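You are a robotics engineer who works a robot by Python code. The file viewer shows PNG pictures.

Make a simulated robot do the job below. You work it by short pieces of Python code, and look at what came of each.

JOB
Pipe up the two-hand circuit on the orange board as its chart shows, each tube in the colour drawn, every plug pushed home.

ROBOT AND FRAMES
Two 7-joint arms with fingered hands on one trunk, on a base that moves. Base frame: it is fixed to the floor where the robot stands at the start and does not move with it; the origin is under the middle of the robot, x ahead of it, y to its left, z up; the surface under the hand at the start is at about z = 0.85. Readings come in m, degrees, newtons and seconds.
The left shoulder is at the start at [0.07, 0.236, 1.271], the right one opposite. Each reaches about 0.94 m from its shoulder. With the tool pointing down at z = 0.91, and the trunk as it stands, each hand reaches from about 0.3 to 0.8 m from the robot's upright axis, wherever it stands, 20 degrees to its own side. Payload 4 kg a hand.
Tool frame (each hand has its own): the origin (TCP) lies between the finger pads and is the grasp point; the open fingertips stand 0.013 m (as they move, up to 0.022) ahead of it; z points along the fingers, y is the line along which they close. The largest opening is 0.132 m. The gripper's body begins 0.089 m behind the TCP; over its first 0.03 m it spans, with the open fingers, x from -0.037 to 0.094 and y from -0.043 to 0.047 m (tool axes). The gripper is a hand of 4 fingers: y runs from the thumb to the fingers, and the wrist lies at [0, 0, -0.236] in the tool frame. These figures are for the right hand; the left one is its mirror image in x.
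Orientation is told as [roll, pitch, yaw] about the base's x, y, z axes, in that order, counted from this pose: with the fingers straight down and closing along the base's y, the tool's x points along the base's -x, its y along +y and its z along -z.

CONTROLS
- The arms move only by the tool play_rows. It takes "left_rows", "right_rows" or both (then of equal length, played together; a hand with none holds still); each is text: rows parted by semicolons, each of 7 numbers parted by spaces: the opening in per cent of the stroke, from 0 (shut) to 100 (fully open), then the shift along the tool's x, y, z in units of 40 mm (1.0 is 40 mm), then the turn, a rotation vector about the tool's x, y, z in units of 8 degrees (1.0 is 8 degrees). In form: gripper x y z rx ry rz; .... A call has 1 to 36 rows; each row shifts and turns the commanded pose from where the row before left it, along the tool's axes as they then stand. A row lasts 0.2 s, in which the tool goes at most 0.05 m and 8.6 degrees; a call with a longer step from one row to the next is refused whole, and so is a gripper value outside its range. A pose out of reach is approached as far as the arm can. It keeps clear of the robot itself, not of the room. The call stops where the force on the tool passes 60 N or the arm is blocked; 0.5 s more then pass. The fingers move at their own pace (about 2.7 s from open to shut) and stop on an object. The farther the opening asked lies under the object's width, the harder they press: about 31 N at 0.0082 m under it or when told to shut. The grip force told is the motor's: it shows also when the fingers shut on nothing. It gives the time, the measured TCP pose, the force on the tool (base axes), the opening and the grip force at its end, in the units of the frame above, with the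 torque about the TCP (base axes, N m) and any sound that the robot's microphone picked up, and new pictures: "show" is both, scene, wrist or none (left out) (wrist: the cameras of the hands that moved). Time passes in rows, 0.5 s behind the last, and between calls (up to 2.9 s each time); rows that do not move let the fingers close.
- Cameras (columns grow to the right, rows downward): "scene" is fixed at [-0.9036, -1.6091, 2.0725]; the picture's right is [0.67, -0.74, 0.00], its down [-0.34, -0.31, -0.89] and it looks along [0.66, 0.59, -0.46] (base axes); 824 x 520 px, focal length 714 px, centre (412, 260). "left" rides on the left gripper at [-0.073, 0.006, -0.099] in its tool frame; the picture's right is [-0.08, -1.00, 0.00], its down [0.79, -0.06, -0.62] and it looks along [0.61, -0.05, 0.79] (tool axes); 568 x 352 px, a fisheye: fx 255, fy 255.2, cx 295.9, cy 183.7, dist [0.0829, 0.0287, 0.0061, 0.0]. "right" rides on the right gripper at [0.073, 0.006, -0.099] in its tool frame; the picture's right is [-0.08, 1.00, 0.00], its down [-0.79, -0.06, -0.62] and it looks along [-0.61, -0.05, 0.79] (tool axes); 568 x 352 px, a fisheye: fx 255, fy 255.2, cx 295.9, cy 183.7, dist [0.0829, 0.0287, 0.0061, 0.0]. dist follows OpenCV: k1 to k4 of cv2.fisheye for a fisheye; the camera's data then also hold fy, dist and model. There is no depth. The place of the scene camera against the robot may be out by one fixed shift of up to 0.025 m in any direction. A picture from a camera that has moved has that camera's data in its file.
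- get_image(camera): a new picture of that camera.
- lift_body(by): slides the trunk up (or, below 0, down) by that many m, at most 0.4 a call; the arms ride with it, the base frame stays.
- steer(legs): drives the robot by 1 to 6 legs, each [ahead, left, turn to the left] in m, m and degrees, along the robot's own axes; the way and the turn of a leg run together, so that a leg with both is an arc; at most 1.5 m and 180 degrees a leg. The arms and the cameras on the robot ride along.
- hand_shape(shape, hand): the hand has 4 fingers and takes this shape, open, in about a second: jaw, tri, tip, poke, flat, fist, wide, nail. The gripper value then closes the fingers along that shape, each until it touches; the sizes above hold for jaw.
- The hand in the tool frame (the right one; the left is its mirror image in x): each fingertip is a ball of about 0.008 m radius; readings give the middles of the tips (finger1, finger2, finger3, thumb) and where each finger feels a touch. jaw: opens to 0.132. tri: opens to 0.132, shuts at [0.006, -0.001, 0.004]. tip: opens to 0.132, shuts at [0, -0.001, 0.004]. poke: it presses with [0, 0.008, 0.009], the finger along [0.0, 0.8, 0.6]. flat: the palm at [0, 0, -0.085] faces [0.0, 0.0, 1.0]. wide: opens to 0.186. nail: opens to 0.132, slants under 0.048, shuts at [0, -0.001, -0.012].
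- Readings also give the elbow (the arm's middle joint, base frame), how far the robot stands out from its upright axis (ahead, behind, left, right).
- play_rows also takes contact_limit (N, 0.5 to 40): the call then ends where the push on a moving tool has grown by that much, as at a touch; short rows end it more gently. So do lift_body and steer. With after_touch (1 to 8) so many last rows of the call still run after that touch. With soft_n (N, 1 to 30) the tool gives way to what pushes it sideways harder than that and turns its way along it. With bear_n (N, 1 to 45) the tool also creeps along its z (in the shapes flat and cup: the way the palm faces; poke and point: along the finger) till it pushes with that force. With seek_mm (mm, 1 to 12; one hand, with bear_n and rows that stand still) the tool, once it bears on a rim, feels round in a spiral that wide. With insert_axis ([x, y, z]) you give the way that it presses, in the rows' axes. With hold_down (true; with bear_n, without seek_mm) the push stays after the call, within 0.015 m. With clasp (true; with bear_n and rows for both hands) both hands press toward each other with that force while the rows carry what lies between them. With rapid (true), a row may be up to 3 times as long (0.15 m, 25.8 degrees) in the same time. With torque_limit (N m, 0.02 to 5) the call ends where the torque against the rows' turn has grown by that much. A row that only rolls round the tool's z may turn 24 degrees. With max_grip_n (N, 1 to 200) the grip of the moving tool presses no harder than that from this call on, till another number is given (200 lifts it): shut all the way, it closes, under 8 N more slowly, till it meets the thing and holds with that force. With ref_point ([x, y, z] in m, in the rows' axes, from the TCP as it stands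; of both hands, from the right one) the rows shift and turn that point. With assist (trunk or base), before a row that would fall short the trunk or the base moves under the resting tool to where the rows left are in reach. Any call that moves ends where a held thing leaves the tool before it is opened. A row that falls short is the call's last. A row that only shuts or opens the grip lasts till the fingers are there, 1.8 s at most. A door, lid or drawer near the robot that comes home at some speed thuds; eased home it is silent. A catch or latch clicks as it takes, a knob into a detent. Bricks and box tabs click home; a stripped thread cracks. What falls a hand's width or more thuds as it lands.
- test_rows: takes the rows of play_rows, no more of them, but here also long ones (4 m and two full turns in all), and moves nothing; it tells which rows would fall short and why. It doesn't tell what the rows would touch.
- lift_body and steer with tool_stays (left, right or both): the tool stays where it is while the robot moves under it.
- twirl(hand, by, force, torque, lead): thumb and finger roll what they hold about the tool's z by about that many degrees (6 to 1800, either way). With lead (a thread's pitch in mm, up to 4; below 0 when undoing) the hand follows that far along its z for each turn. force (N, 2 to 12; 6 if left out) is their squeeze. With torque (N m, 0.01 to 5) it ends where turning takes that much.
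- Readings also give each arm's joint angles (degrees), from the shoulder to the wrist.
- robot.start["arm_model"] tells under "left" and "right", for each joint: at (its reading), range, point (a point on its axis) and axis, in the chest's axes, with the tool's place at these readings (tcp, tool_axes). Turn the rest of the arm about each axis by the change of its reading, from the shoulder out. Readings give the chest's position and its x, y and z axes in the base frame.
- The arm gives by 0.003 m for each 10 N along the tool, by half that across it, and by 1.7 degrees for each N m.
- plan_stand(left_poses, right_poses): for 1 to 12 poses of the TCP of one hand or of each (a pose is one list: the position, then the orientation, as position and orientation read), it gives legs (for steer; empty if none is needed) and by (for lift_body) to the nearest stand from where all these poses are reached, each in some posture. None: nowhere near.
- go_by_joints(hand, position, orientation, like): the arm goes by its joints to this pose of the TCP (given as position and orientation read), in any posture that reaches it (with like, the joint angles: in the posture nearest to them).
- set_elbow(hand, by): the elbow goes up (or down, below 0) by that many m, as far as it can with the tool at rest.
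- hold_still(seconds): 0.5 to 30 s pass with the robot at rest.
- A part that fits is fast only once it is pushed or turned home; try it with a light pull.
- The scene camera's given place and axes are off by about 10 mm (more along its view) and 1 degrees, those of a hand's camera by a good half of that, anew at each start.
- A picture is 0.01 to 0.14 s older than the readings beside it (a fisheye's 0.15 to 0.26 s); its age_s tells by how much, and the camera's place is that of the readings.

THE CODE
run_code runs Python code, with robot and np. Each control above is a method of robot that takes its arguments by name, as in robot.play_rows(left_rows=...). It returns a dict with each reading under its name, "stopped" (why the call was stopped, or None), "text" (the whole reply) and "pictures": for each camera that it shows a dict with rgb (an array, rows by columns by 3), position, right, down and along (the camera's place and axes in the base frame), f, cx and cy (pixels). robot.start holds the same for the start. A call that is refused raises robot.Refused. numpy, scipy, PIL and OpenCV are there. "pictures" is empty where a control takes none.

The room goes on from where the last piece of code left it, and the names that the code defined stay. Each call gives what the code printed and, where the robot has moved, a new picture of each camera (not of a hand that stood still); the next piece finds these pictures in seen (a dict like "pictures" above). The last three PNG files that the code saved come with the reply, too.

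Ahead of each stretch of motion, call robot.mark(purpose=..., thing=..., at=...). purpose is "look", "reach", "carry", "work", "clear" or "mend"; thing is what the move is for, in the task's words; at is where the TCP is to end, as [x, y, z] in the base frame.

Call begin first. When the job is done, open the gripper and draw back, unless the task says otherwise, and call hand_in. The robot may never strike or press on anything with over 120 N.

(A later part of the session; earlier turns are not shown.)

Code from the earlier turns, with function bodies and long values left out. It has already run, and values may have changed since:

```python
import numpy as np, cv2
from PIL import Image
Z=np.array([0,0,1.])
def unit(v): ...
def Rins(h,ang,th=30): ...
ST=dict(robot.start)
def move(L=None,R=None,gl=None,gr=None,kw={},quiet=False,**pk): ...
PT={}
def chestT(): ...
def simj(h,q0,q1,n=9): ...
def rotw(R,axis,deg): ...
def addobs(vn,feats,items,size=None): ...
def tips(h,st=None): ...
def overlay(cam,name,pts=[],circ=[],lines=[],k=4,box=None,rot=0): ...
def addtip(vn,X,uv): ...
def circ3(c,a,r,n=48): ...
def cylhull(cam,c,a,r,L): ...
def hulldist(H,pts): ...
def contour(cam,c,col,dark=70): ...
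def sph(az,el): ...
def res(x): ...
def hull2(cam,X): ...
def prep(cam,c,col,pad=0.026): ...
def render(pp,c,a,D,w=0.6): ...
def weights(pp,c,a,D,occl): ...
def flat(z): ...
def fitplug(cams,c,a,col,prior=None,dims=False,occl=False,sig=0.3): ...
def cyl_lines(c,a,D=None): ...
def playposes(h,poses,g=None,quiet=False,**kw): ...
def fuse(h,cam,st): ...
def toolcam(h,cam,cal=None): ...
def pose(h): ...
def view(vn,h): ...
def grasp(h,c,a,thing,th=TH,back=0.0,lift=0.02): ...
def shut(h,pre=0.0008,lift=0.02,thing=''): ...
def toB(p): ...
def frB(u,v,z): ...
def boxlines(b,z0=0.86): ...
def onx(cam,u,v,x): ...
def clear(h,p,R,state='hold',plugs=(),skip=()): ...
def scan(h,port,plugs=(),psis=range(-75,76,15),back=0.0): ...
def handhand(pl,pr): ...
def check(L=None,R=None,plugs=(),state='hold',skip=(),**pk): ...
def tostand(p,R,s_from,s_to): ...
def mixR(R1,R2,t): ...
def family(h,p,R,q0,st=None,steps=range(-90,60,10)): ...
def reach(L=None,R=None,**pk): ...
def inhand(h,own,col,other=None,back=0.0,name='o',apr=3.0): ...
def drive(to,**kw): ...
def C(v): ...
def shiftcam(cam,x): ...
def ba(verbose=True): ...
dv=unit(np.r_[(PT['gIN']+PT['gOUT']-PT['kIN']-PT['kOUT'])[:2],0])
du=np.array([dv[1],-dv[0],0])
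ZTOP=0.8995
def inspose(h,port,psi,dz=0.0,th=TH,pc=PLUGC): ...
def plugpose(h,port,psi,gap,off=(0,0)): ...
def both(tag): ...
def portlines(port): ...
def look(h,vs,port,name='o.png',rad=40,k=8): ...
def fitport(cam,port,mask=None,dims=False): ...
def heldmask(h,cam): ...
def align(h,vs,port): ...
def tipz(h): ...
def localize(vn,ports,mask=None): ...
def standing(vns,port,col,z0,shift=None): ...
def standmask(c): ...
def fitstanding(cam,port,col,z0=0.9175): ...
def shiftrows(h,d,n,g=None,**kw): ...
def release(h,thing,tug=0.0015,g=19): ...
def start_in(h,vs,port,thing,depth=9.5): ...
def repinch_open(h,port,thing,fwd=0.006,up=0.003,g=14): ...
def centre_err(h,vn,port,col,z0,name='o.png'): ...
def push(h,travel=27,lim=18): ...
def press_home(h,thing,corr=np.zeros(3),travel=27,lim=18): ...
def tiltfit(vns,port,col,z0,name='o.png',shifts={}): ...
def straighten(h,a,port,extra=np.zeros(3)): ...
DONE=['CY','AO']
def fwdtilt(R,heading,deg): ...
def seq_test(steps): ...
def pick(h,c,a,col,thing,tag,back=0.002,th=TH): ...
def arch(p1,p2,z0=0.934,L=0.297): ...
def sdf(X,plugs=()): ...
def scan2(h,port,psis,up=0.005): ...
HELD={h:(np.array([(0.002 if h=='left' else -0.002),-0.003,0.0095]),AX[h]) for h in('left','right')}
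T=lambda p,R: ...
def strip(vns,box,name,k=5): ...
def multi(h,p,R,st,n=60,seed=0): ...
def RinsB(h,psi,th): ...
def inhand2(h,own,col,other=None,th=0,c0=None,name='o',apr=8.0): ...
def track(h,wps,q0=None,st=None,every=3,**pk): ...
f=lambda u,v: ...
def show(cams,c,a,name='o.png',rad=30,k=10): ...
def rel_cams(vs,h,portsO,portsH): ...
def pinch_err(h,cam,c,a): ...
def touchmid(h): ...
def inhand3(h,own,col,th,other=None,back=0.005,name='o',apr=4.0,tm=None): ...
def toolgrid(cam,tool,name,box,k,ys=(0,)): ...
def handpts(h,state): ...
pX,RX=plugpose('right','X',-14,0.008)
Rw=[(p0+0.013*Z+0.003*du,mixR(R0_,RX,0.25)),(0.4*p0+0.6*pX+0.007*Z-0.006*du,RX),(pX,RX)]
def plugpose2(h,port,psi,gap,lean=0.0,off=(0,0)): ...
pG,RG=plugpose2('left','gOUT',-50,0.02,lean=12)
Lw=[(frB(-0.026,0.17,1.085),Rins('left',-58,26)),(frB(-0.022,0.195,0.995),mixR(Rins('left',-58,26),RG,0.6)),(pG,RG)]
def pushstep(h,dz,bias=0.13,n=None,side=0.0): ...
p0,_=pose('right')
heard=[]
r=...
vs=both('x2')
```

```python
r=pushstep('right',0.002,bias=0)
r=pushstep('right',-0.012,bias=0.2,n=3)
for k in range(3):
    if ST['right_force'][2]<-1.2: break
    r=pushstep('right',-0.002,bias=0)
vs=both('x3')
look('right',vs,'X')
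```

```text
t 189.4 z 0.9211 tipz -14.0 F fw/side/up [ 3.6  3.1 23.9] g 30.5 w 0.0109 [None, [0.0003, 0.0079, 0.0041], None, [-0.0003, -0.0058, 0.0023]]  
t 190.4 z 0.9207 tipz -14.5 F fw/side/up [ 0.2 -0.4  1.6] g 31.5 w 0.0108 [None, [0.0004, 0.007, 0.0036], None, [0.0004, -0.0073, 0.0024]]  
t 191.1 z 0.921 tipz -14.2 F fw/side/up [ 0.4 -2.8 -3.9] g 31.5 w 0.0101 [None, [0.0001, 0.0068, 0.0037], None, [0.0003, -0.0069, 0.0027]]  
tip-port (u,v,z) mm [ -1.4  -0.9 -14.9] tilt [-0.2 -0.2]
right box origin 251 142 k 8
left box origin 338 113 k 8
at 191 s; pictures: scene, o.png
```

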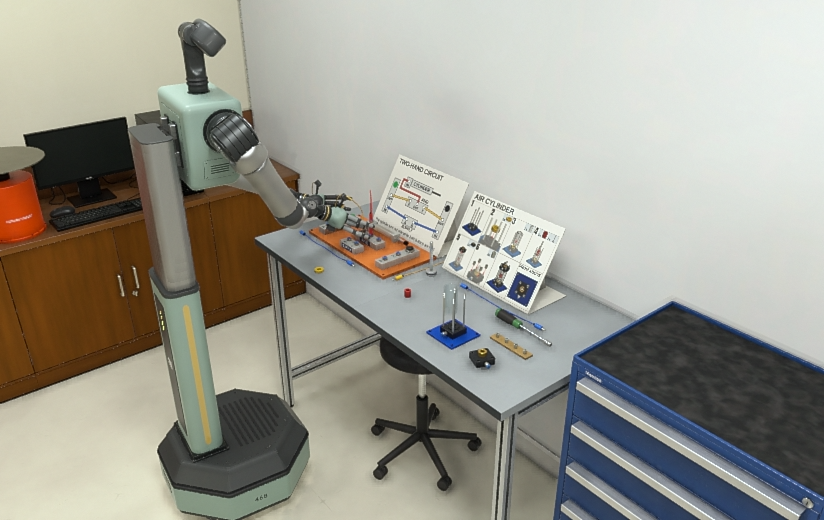

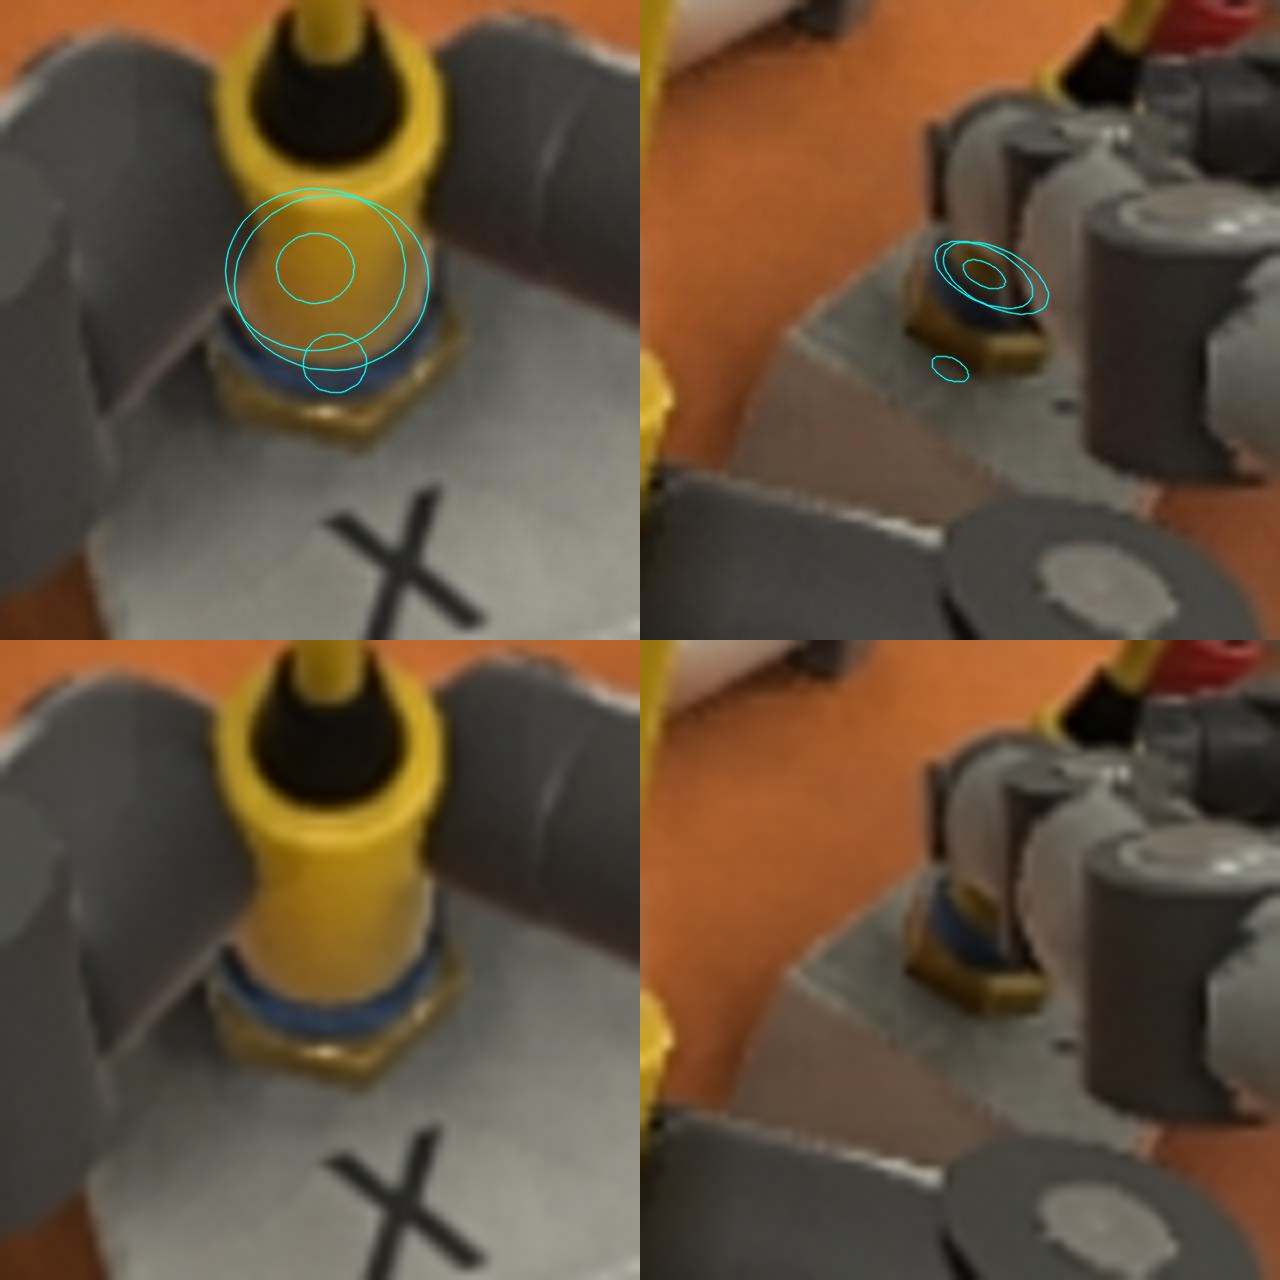

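```python
p0,R0_=pose('right');q=(p0-0.0028*Z+0.0008*R0_[:,1],R0_)
pR=frB(-0.105,0.035,0.975);RR=RinsB('right',15,28)
robot.mark(purpose='clear',thing='yellow plug in AND X',at=pR.tolist())
r=playposes('right',[q,q,q],g=[0,18,18],quiet=True);print(ST['right_force'],ST['right_width'],r.get('right_touch'))
DONE.append('X')
p0,R0_=pose('right')
Rw=[(p0-0.03*R0_[:,2]+0.004*Z,R0_),(pR,RR)]
check(None,Rw,plugs=DONE,state='open')
if ST['right_width']>0.019:
    r=move(None,Rw,gr=20)
vs=both('g0')
HELD['left']=inhand3('left',vs['left'],'yellow',0,back=-0.002,name='o1',apr=8)
look('left',vs,'gOUT')
Image.fromarray(C(vs['right'])['rgb']).resize((1420,880),Image.LANCZOS).save('r.png')
```

```text
[-0.3, -0.3, 0.5] 0.0246 None
0 d 0.121 el [71, 85] (36, 'th', 'th') [(9.3, 'PX', 'mid')]
1 d 0.126 el [71, 86] (44, 'th', 'th') [(28.8, 'B', 'sp-1')]
2 d 0.137 el [71, 86] (60, 'th', 'th') [(41.8, 'B', 'sp-1')]
3 d 0.151 el [71, 86] (81, 'th', 'th') [(52.8, 'B', 'sp-1')]
4 d 0.164 el [71, 86] (102, 'th', 'th') [(59.7, 'B', 'sp-1')]
5 d 0.171 el [71, 87] (111, 'th', 'th') [(61.3, 'B', 'sp-1')]
every row is in reach
t 194.7 stopped None
  right [0.7068, 0.2443, 0.9742] [-0.4, 62.0, -174.5] F [0.0, 0.2, 0.5] T [-0.02, 0.03, 0.0] w 0.0262 g 0.1 q [29, 26, -89, 101, 43, -44, 125]
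   {'left_touch': [None, [-0.0004, 0.0052, -0.0109], None, [-0.0003, -0.009, -0.0104]], "right joints allow a turn about the tool's z of": [90.0, -360.0]}
   err right [ 1.   2.6 -0.8] mm 0.2 deg
left c [ -3.5  -2.5 -10.5] below pinch -3.2 pitch -0.6 side 4.6 tip [ 24.4  -0.2 -10.8]
tip-port (u,v,z) mm [ 1.3 -1.  21. ] tilt [-6.3  5.1]
left box origin 264 195 k 8
right box origin 133 53 k 8
at 195 s; pictures: scene, right, o1.png, o.png, r.png
```

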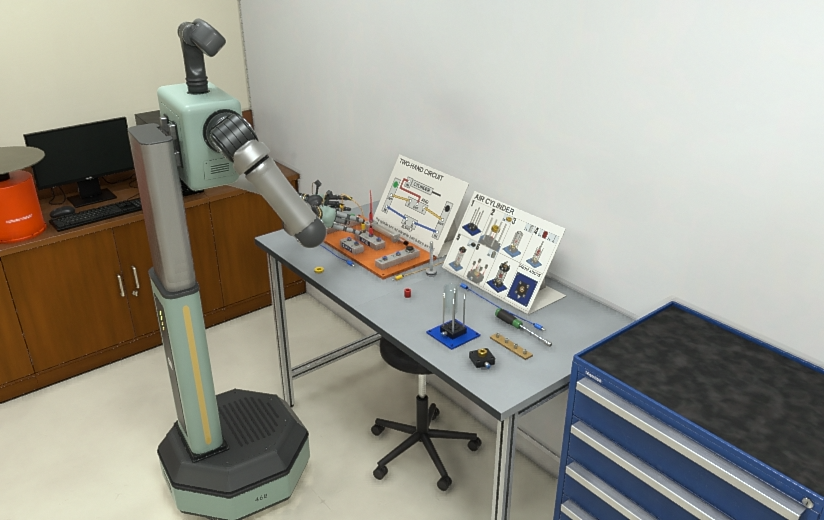

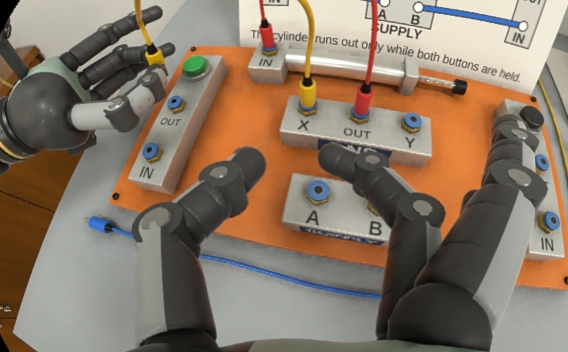

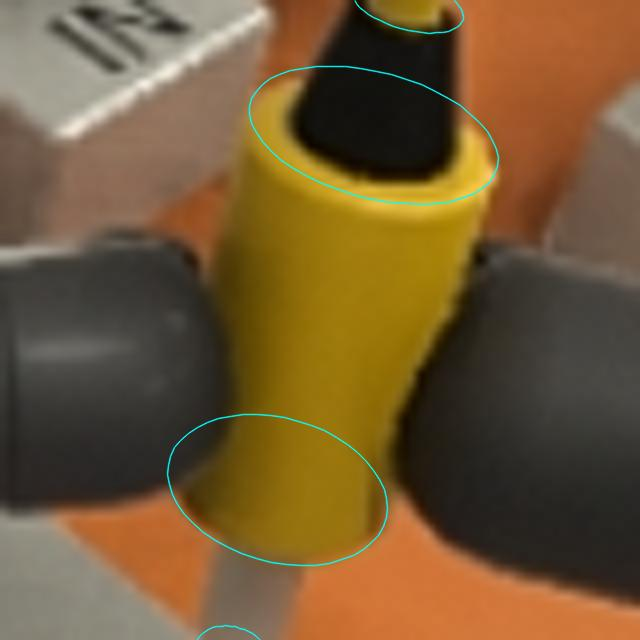

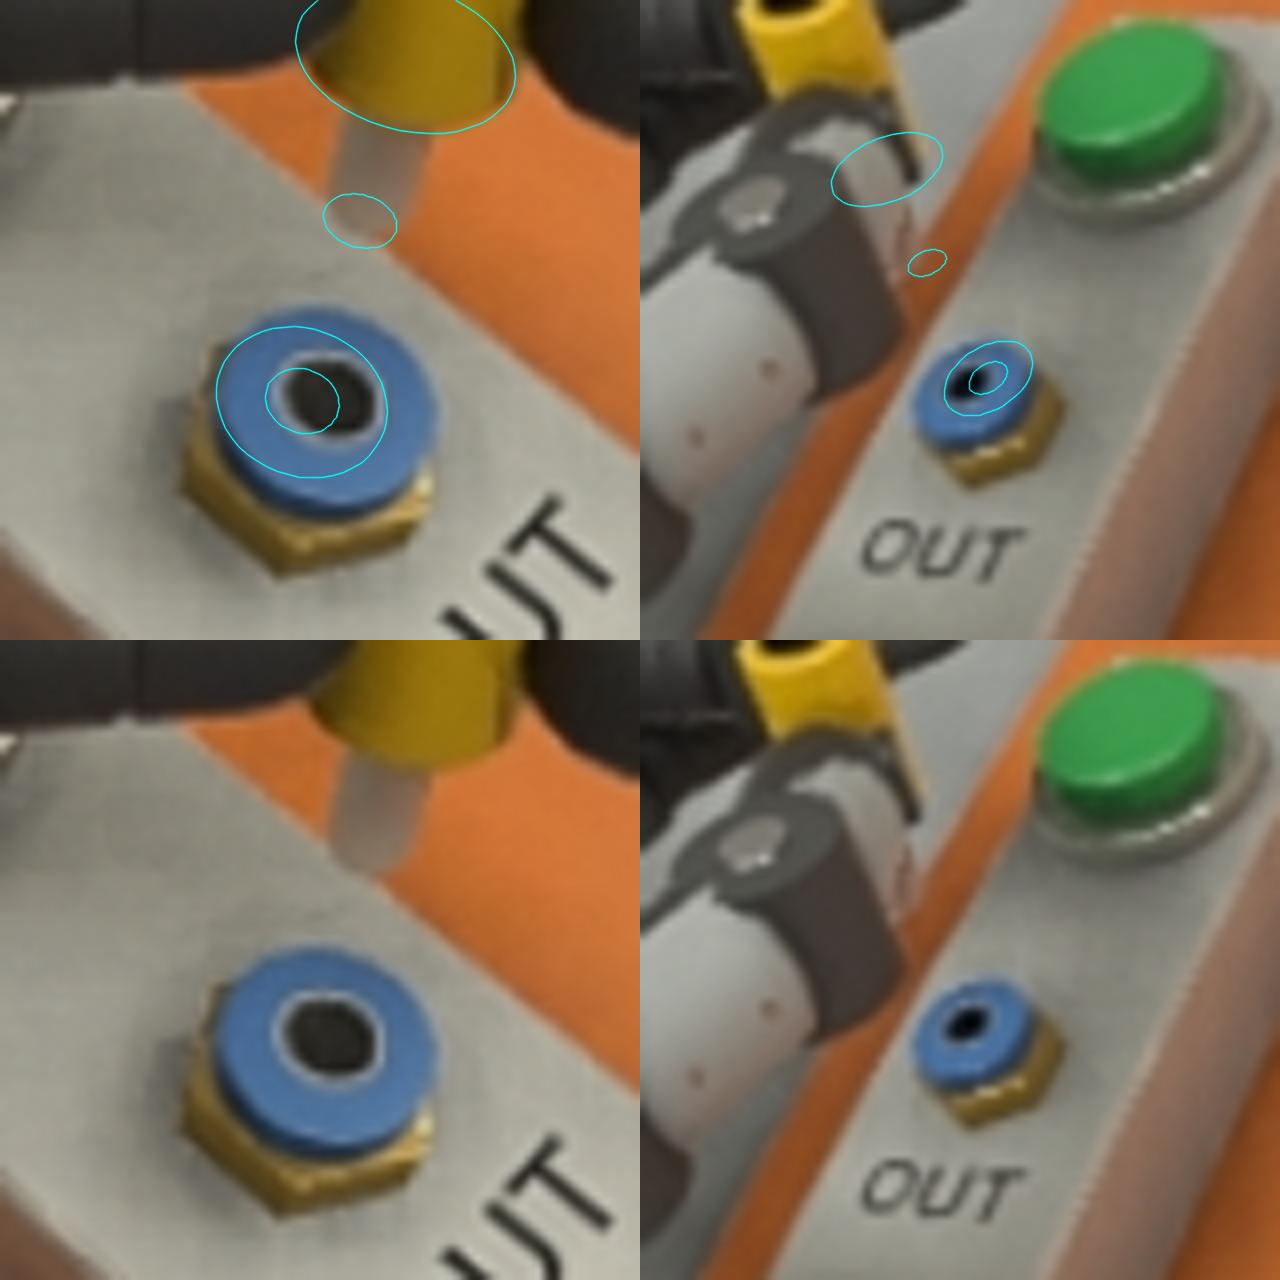

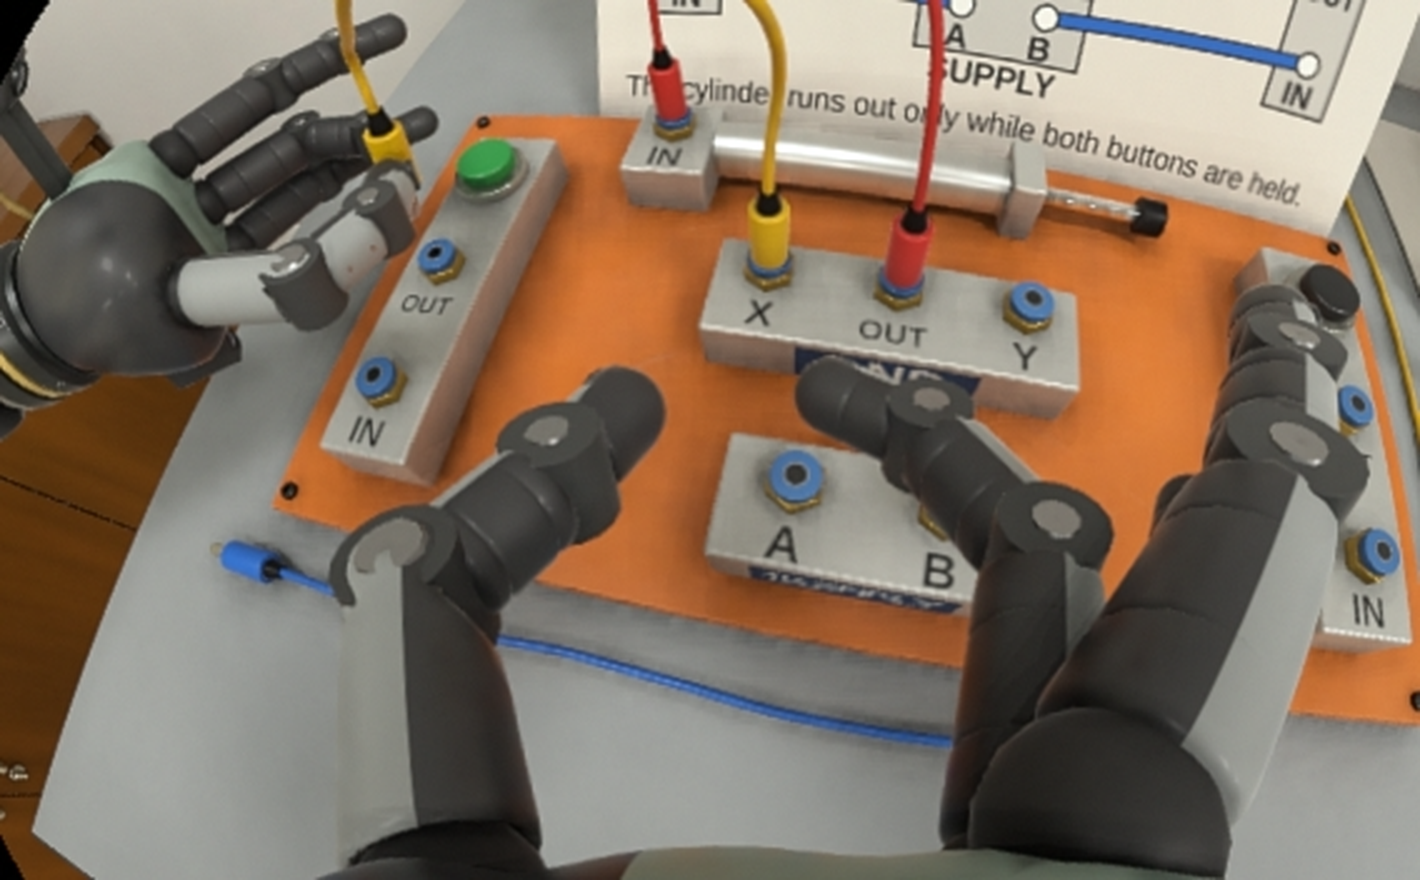

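```python
for lean in (2,3,4,5):
    print(lean,[(psi,clear('left',*plugpose2('left','gOUT',psi,-0.006,lean=lean),'hold',DONE,['gOUT'])[:2]) for psi in (-50,-54)])
shl=localize(vs['left'],['gOUT','gIN'])
p,R=plugpose2('left','gOUT',-52,0.006,lean=3.5);p=p+shl
robot.mark(purpose='carry',thing='yellow plug to green OUT',at=p.tolist())
r=move([(p,R)],None,gl=0,n=3)
vs=both('g1')
HELD['left']=inhand3('left',vs['left'],'yellow',0,back=-0.002,name='o1',apr=8)
look('left',vs,'gOUT')
```

```text
2 [(-50, [(2.4, 'board', 'box'), (9.1, 'gIN', 'th')]), (-54, [(4.8, 'board', 'box'), (7.5, 'G', 'sp-1')])]
3 [(-50, [(4.1, 'board', 'box'), (9.9, 'gIN', 'th')]), (-54, [(6.4, 'board', 'box'), (7.6, 'G', 'sp-1')])]
4 [(-50, [(5.8, 'board', 'box'), (10.7, 'gIN', 'th')]), (-54, [(7.7, 'G', 'sp-1'), (7.9, 'board', 'box')])]
5 [(-50, [(7.6, 'board', 'box'), (11.5, 'gIN', 'th')]), (-54, [(7.8, 'G', 'sp-1'), (9.5, 'board', 'box')])]
port shifts {'gOUT': [-1.6, -1.4], 'gIN': [-1.8, -1.8]}
t 195.5 stopped None
  left [0.8266, 0.3721, 0.93] [-55.5, -84.5, -6.5] F [-0.2, -0.6, -2.3] T [0.0, 0.03, 0.04] w 0.007 g 14.2 q [12, 28, -23, 58, -32, 39, 106]
   {'left_touch': [None, [0.0, 0.0052, -0.011], None, [0.0007, -0.0083, -0.0099]], "left joints allow a turn about the tool's z of": [360.0, -120.0]}
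   err left [0.4 1.6 0.7] mm 0.3 deg
left c [ -3.3  -2.5 -10.3] below pinch -3.7 pitch -0.9 side 4.8 tip [ 24.6  -0.2 -10.8]
tip-port (u,v,z) mm [-1.3  0.1  7.6] tilt [-2.2  3.3]
left box origin 266 187 k 8
right box origin 133 58 k 8
at 196 s; pictures: scene, left, o1.png, o.png
```

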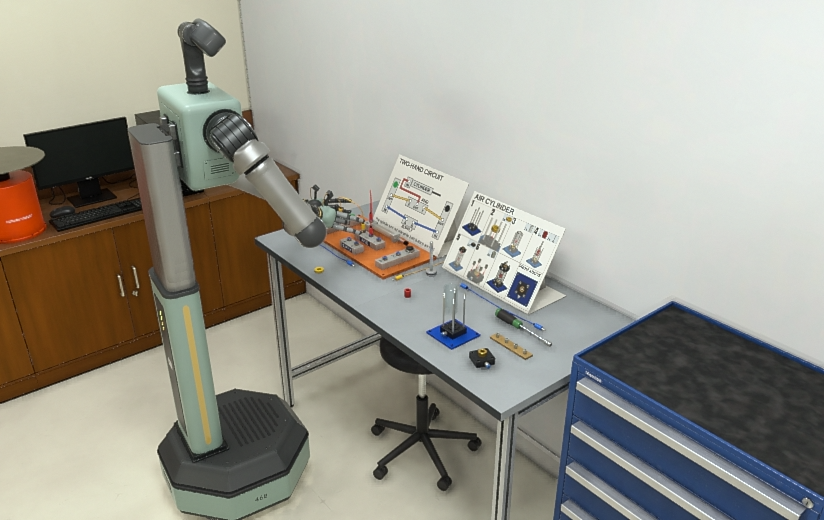

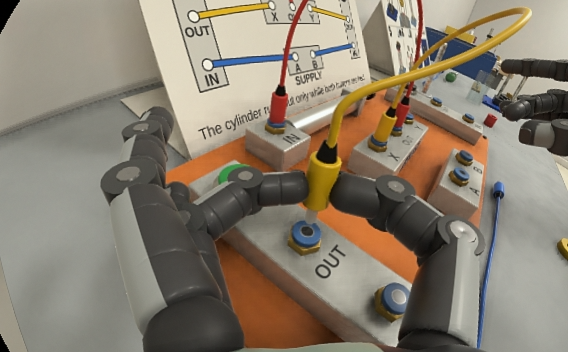

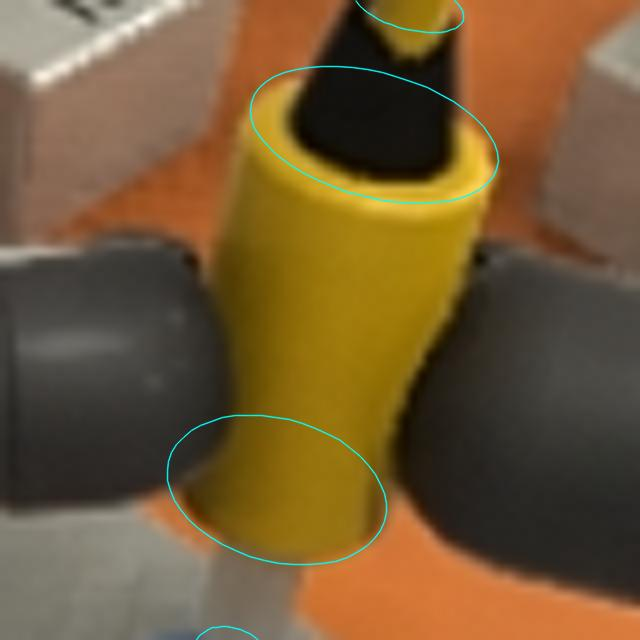

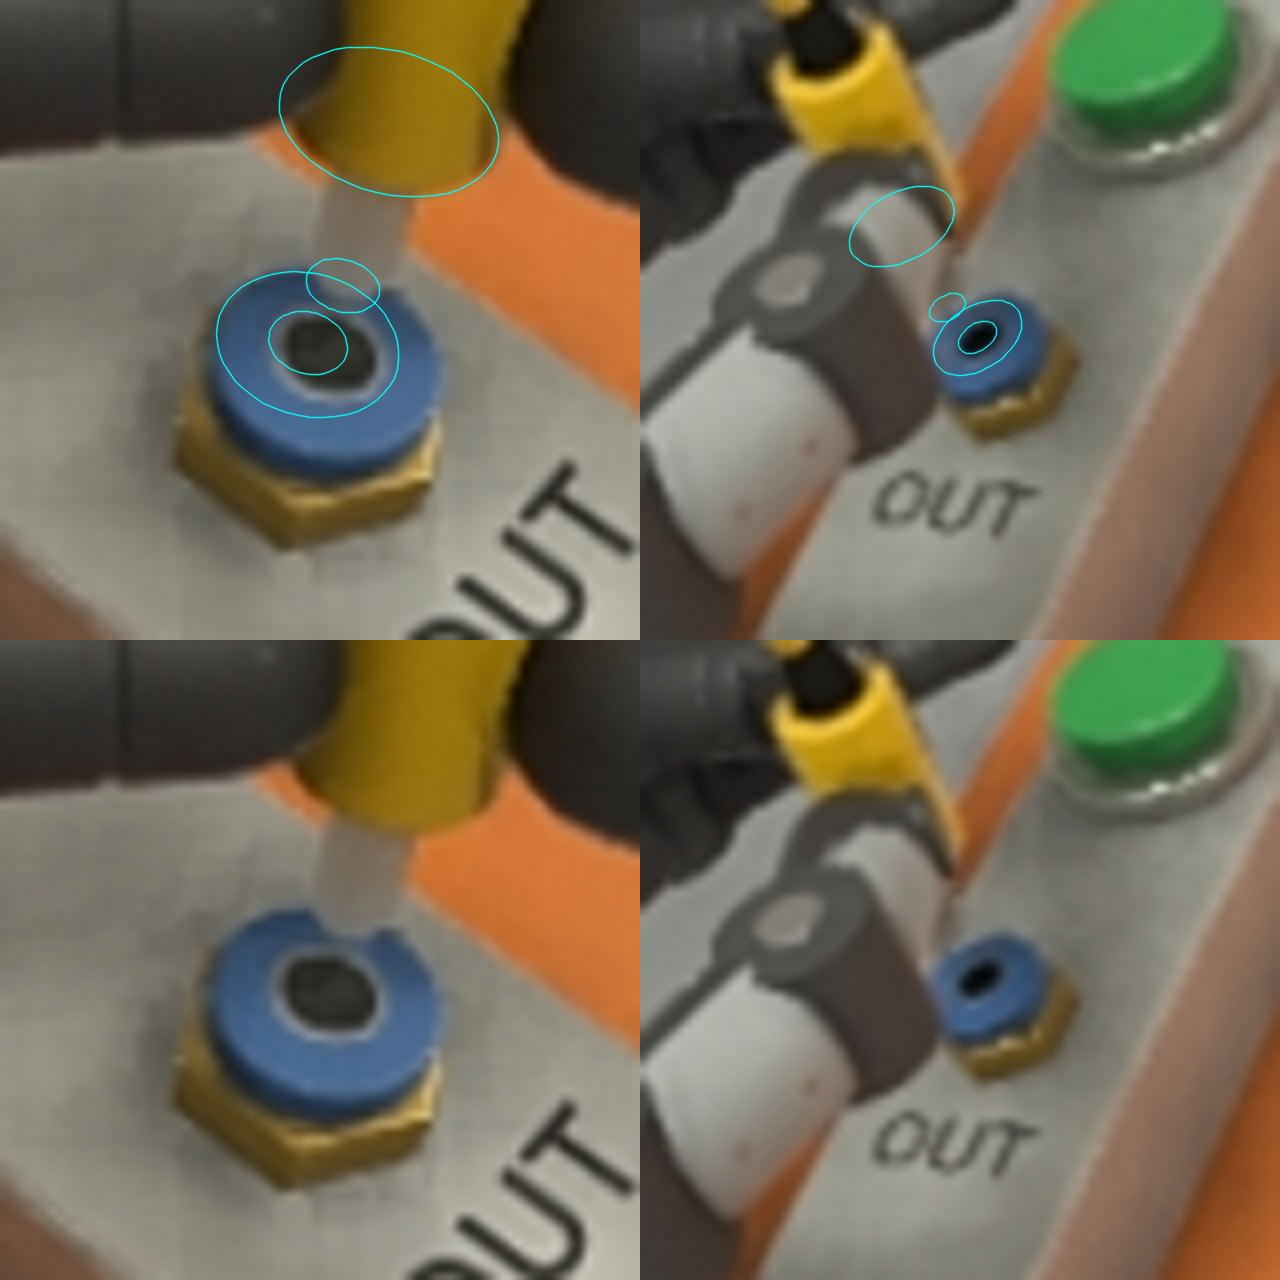

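```python
vs=both('g2')
r=start_in('left',vs,'gOUT','yellow plug into green OUT')
vs=both('g3')
HELD['left']=inhand3('left',vs['left'],'yellow',0,back=-0.003,name='o1',apr=8)
look('left',vs,'gOUT')
```

```text
port seen [0.8185 0.3819 0.8995] tip [0.819  0.382  0.9071] need [-0.5 -0.1 -7.6]
t 197.4 stopped stopped in row 7 (left hand): the force on the tool changed by as much as was asked; the commanded pose now lies on the row's line, as far along as the tool got
  left [0.8261, 0.371, 0.9188] [-54.7, -84.4, -7.2] F [-1.0, 0.6, 0.3] T [0.0, 0.04, 0.0] w 0.0071 g 13.7 q [13, 28, -24, 55, -32, 40, 104]
   {'left_touch': [None, [0.0001, 0.0049, -0.0102], None, [-0.0004, -0.0091, -0.0092]], "left joints allow a turn about the tool's z of": [360.0, -140.0], 'stopped in row 7 (left hand)': "the force on the tool changed by as much as was asked; the commanded pose now lies on the row's line, as far along as the tool got"}
tip z -4.542180636633586
left c [-2.4 -2.6 -9.6] below pinch -2.3 pitch -4.5 side 5.3 tip [ 25.3  -0.  -11.8]
tip-port (u,v,z) mm [-1.8 -0.8 -4.4] tilt [-4.1  6.6]
left box origin 267 182 k 8
right box origin 136 63 k 8
at 197 s; pictures: scene, left, o1.png, o.png
```

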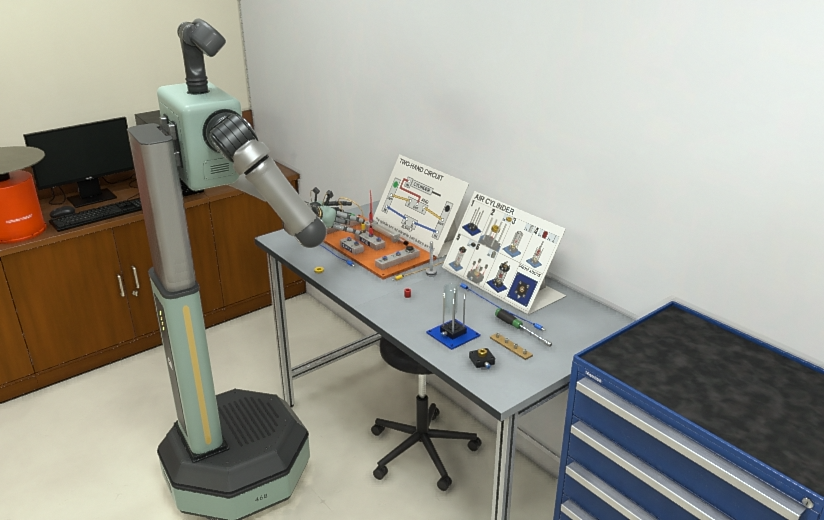

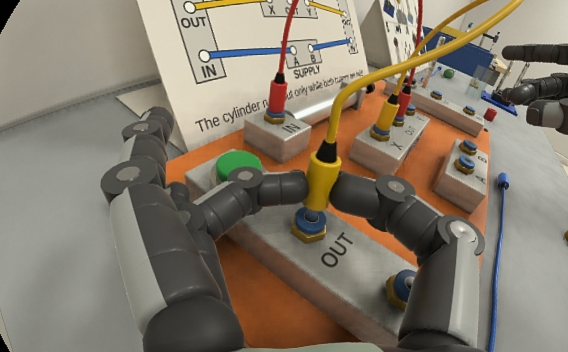

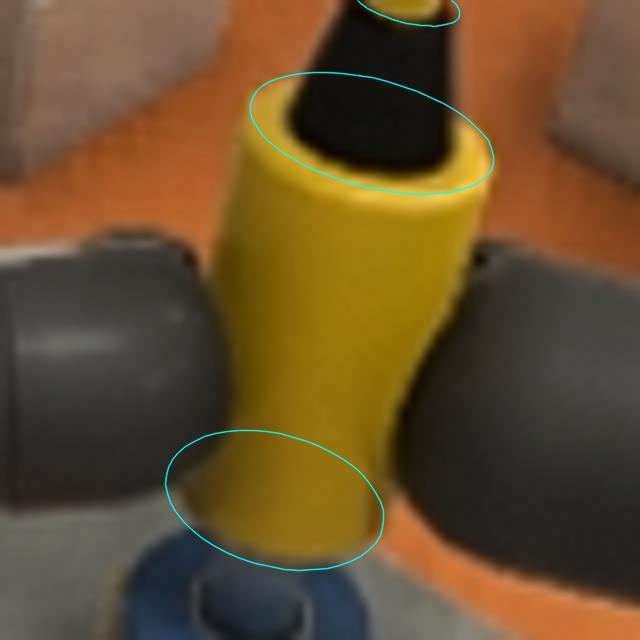

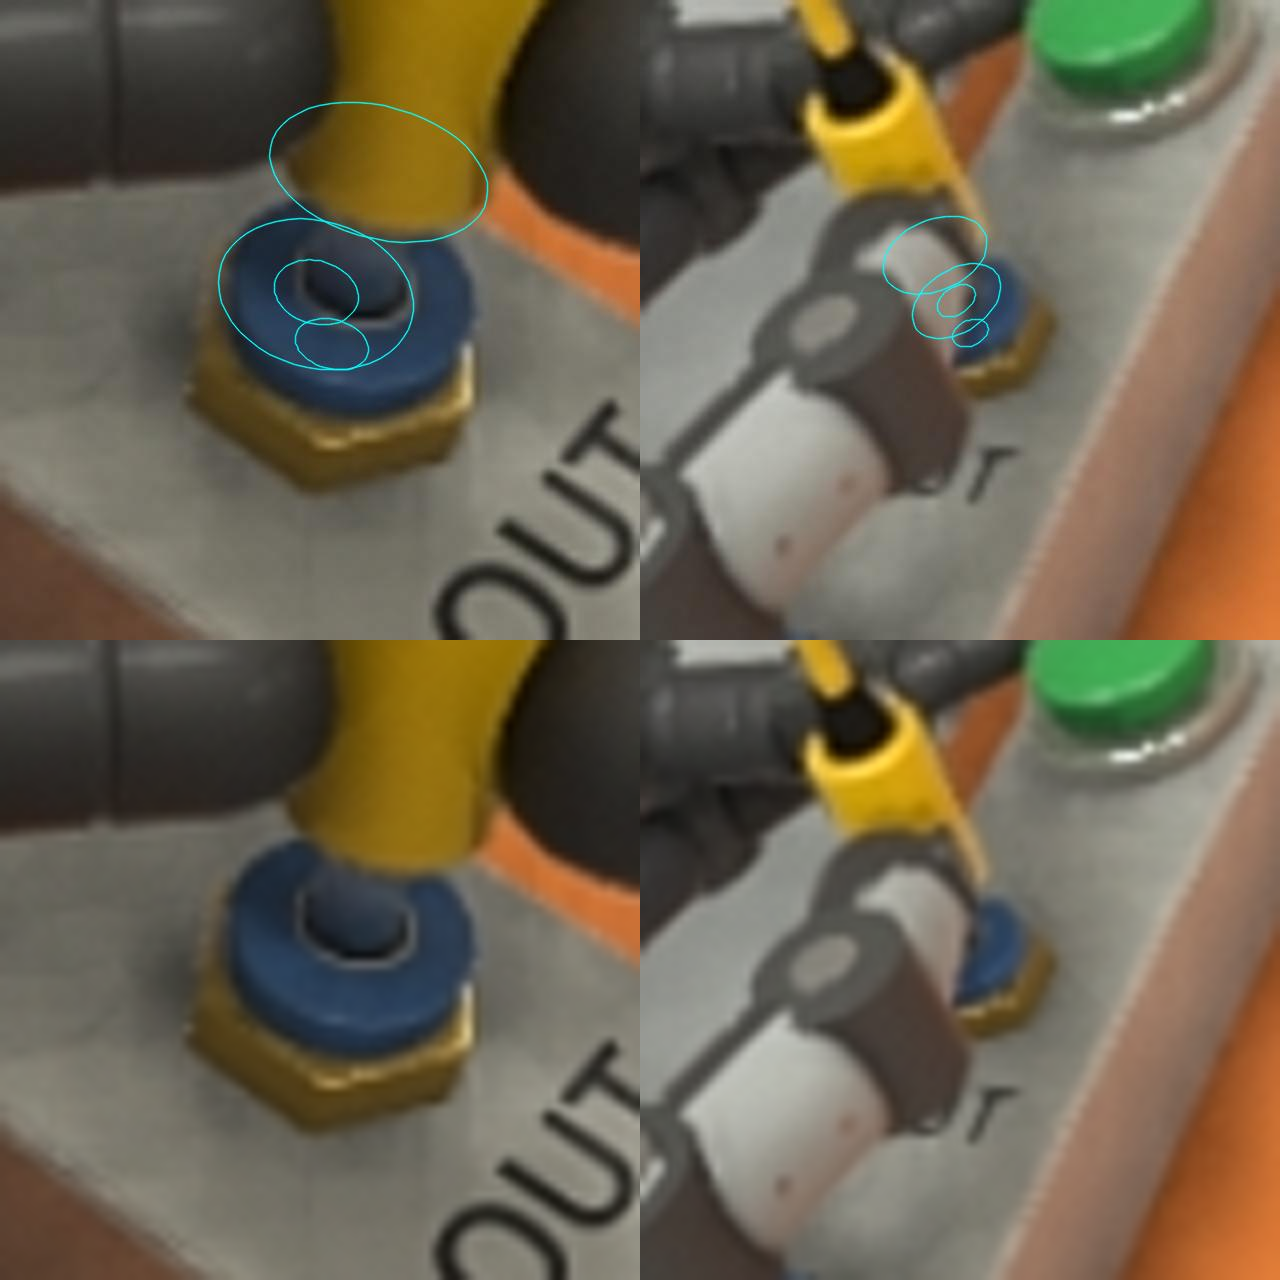

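```python
HELD['left']=(np.array([-0.003,-0.0025,-0.010]),unit(np.array([1,0.085,-0.04])))
r=pushstep('left',0.005,bias=0.35,n=3)
if ST['left_force'][2]<4: r=pushstep('left',0.002,bias=0.2,n=1)
vs=both('g4')
look('left',vs,'gOUT')
c,a,out=tiltfit([vs['left'],vs['right']],'gOUT','yellow',0.9205,name='o2.png');print('gap',(c[2]-0.0131-ZTOP)*1000,'lean u,v',np.degrees([-a@du,-a@dv]),out)
```

```text
t 198.4 z 0.9142 tipz -9.4 F fw/side/up [-0.4 -0.4  3.7] g 13.5 w 0.0071 [None, [0.0004, 0.0046, -0.0111], None, [0.0004, -0.0098, -0.01]]  
t 198.9 z 0.915 tipz -8.6 F fw/side/up [-0.  -1.2  6.8] g 14.2 w 0.0071 [None, [-0.0003, 0.0057, -0.011], None, [-0.0016, -0.0088, -0.0101]]  
tip-port (u,v,z) mm [-1.9 -0.5 -7.6] tilt [-2.9  4.6]
left box origin 268 179 k 8
right box origin 136 64 k 8
gap 7.704044459284187 lean u,v [ 0.7171 -0.709 ] [[-1.5, -2.1], [0.4, -1.2]]
at 199 s; pictures: scene, left, o.png, o2.png
```

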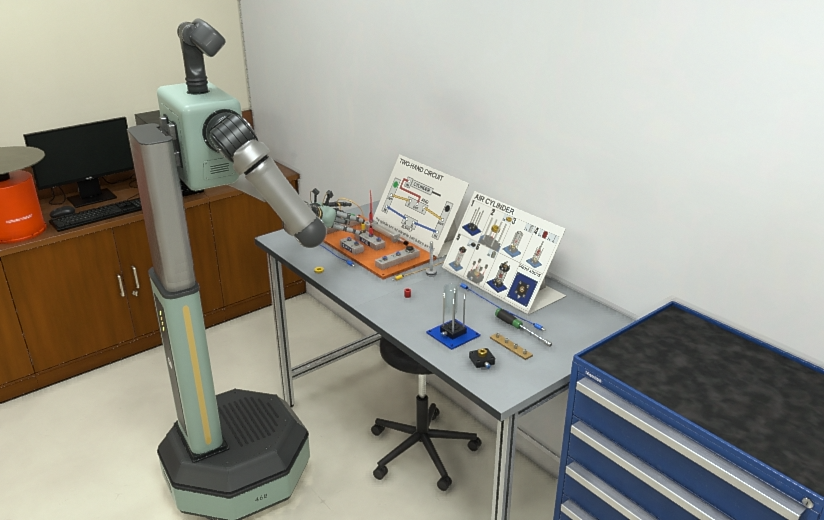

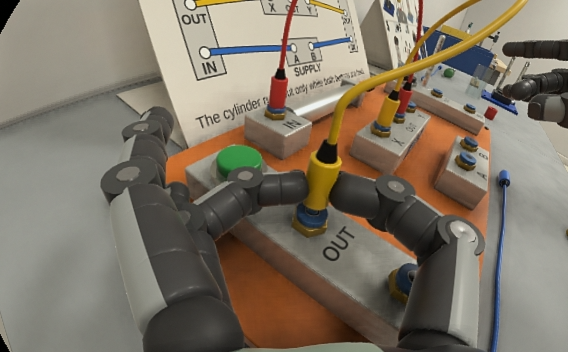

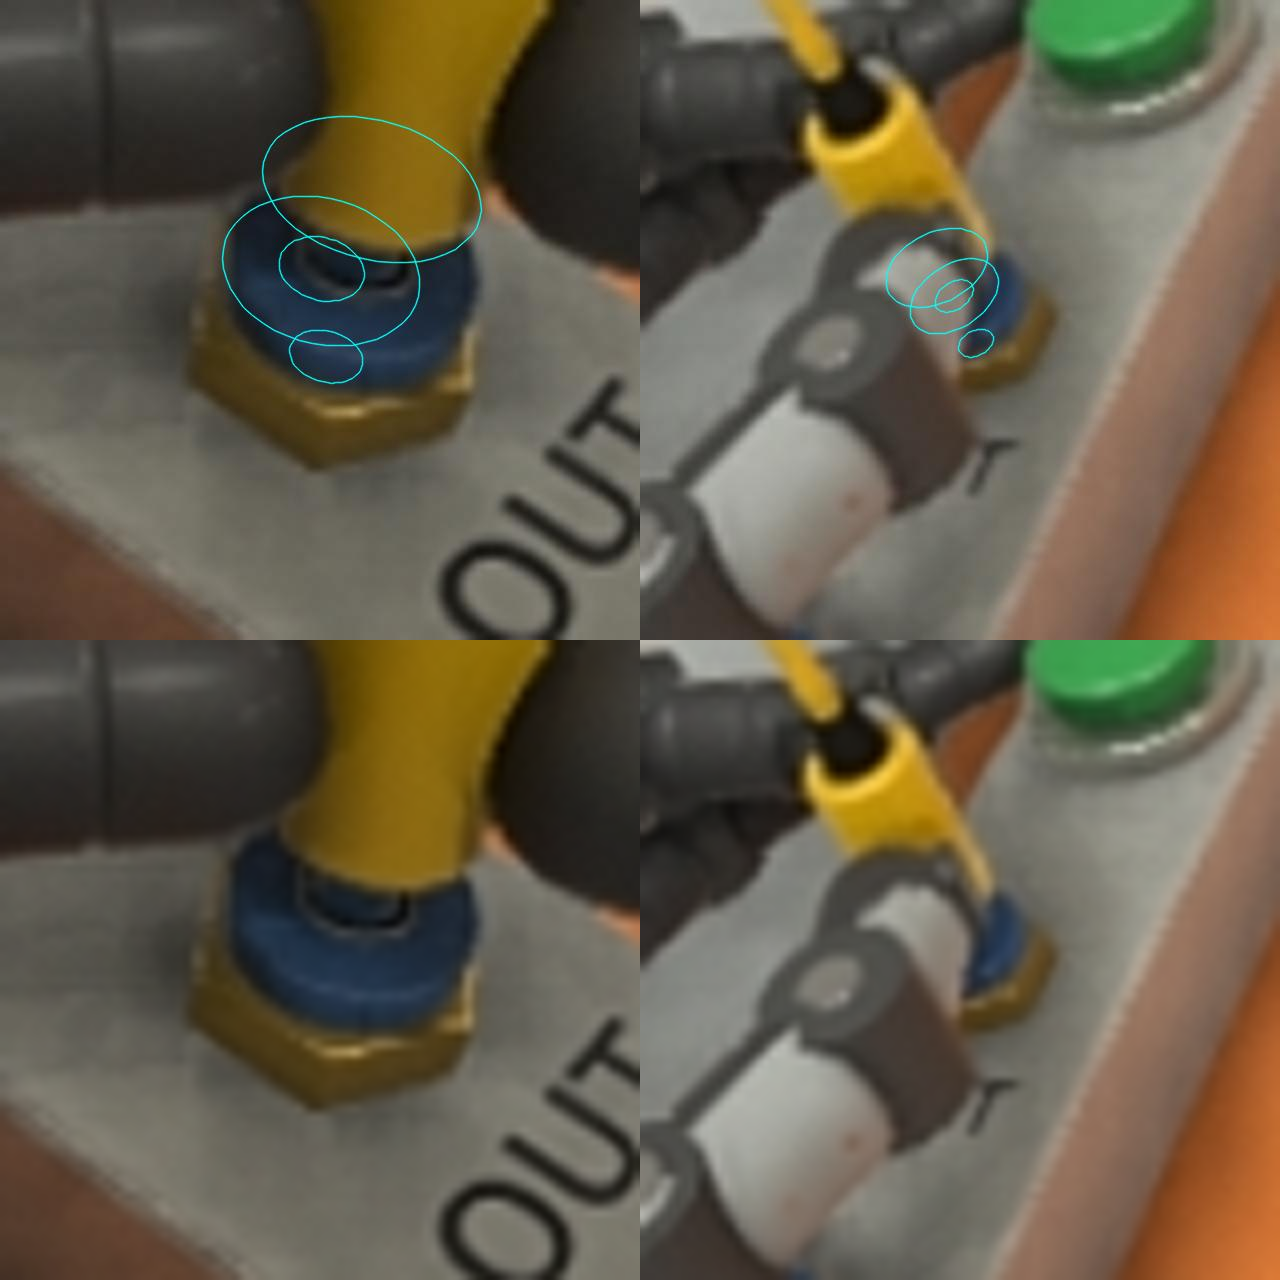

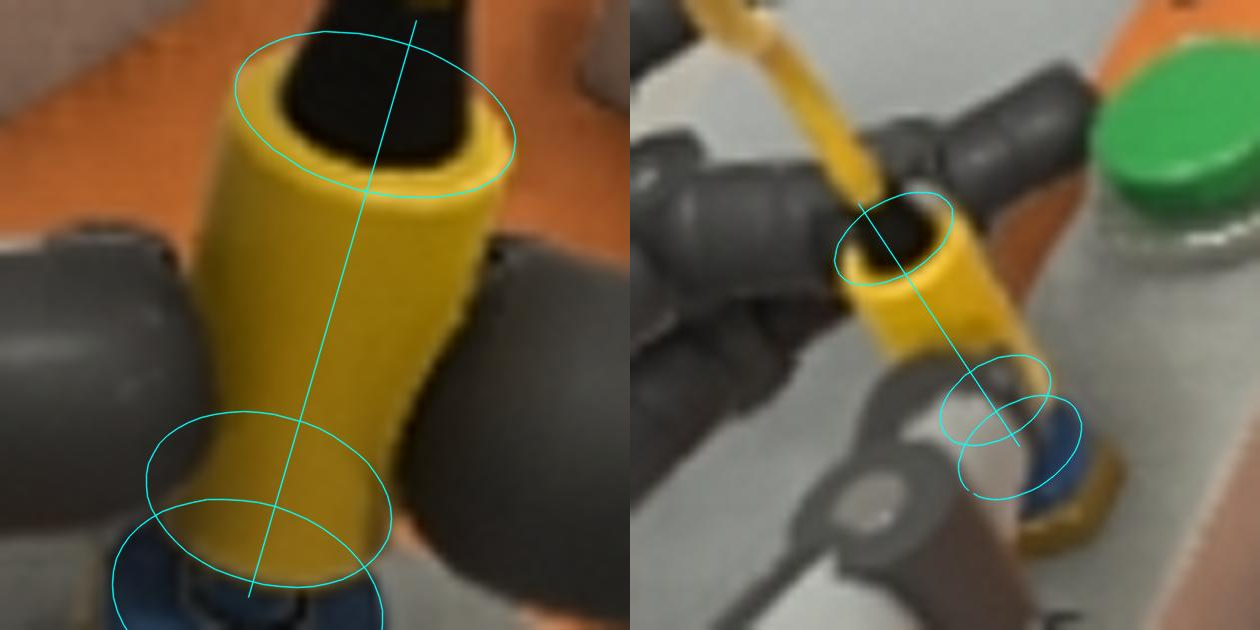

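```python
p0,R0_=pose('left');fw=unit(np.r_[R0_[:2,2],0]);q=(p0+0.0038*Z+0.0008*fw,R0_)
Rn=RinsB('left',-48,22);PINN=np.array([0,-0.002,-0.0132])
pp=np.r_[PT['gOUT'][:2],0]+[-0.0017,-0.0008,0]
tgt=np.r_[pp[:2],c[2]+0.005]-Rn@PINN
print(clear('left',tgt,Rn,'open',DONE,['gOUT'])[:3],clear('left',tgt-0.009*Z,Rn,'hold',DONE,['gOUT'])[:3])
robot.mark(purpose='reach',thing='yellow plug standing in green OUT',at=tgt.tolist())
r=playposes('left',[q,q,q],g=[0,16,16]);print(r.get('left_touch'))
vs=both('g5')
e,e2,fw=centre_err('left',vs['left'],'gOUT','yellow',c[2])
```

```text
[(23.7, 'green', 'mid'), (24.2, 'gIN', 'th'), (27.9, 'G', 'th')] [(15.2, 'gIN', 'th'), (15.8, 'board', 'sp-1'), (18.9, 'G', 'th')]
t 200.8 stopped None
  left [0.8258, 0.3714, 0.9162] [-54.8, -84.4, -7.3] F [-1.0, 0.3, -0.9] T [-0.04, -0.02, -0.01] w 0.0222 g 0.1 q [13, 28, -25, 54, -32, 41, 104]
   {'left_mean force': [0.28, 0.32, 0.16], 'right_mean force': [0.0, -0.02, 0.11], "left joints allow a turn about the tool's z of": [360.0, -120.0]}
None
gap 6.8 tilt [ 1.8 -2.8] plug-mid fwd,side,z [ 1.2 -1.5  2.4] port-mid [ 1.1 -0.8]
at 201 s; pictures: scene, left, o.png
```

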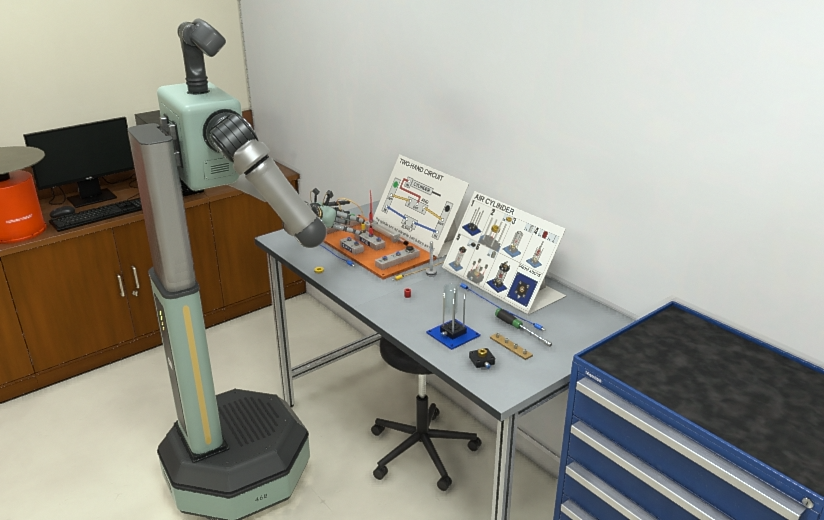

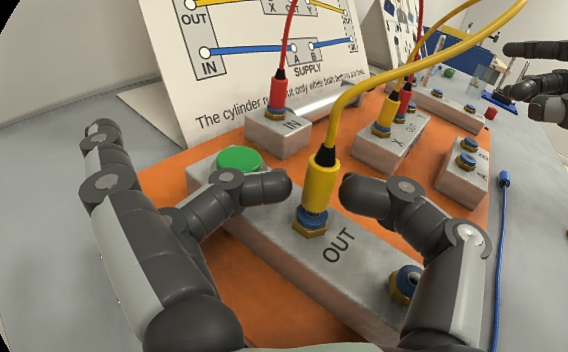

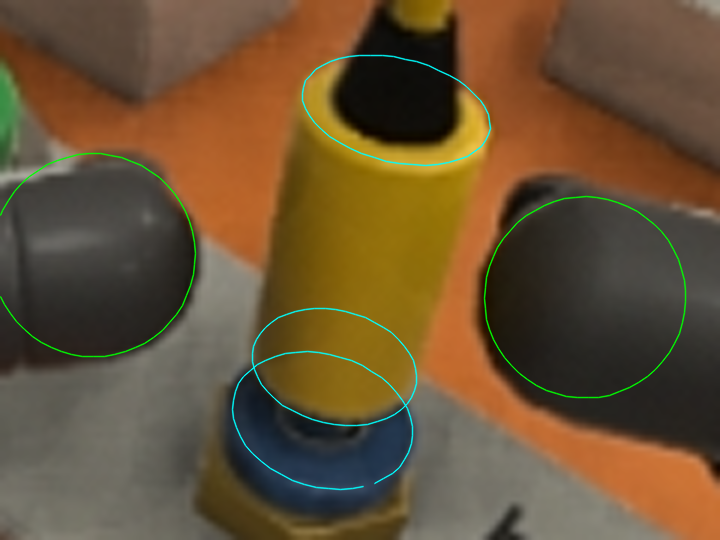

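```python
cam=C(vs['left']);pt,Rt=cam['tool'];cS,aS,ppS=fitstanding(cam,'gOUT','yellow',0.920)
PINN=np.array([0,-0.0022,-0.0130])
a_=pt+Rt@PINN;b_=np.r_[ppS[:2],cS[2]+0.0055]
poses=[]
for t in (0.15,0.45,0.8,1.0):
    Rm=mixR(Rt,Rn,t);poses.append((a_+(b_-a_)*t-Rm@PINN,Rm))
r=playposes('left',poses,g=16);print(r.get('left_touch'))
vs=both('g6');vs=both('g6')
e,e2,fw=centre_err('left',vs['left'],'gOUT','yellow',0.920)
```

```text
t 202.2 stopped None
  left [0.8257, 0.3716, 0.9194] [-0.3, -68.4, -56.5] F [0.1, 0.2, -0.5] T [0.01, -0.02, 0.03] w 0.0221 g 0.1 q [5, 31, -19, 78, -29, 8, 110]
   {"left joints allow a turn about the tool's z of": [350.0, -110.0]}
None
gap 6.7 tilt [0.6 1.6] plug-mid fwd,side,z [ 1.  -0.2 -5. ] port-mid [ 0.  -0.8]
at 202 s; pictures: scene, left, o.png
```

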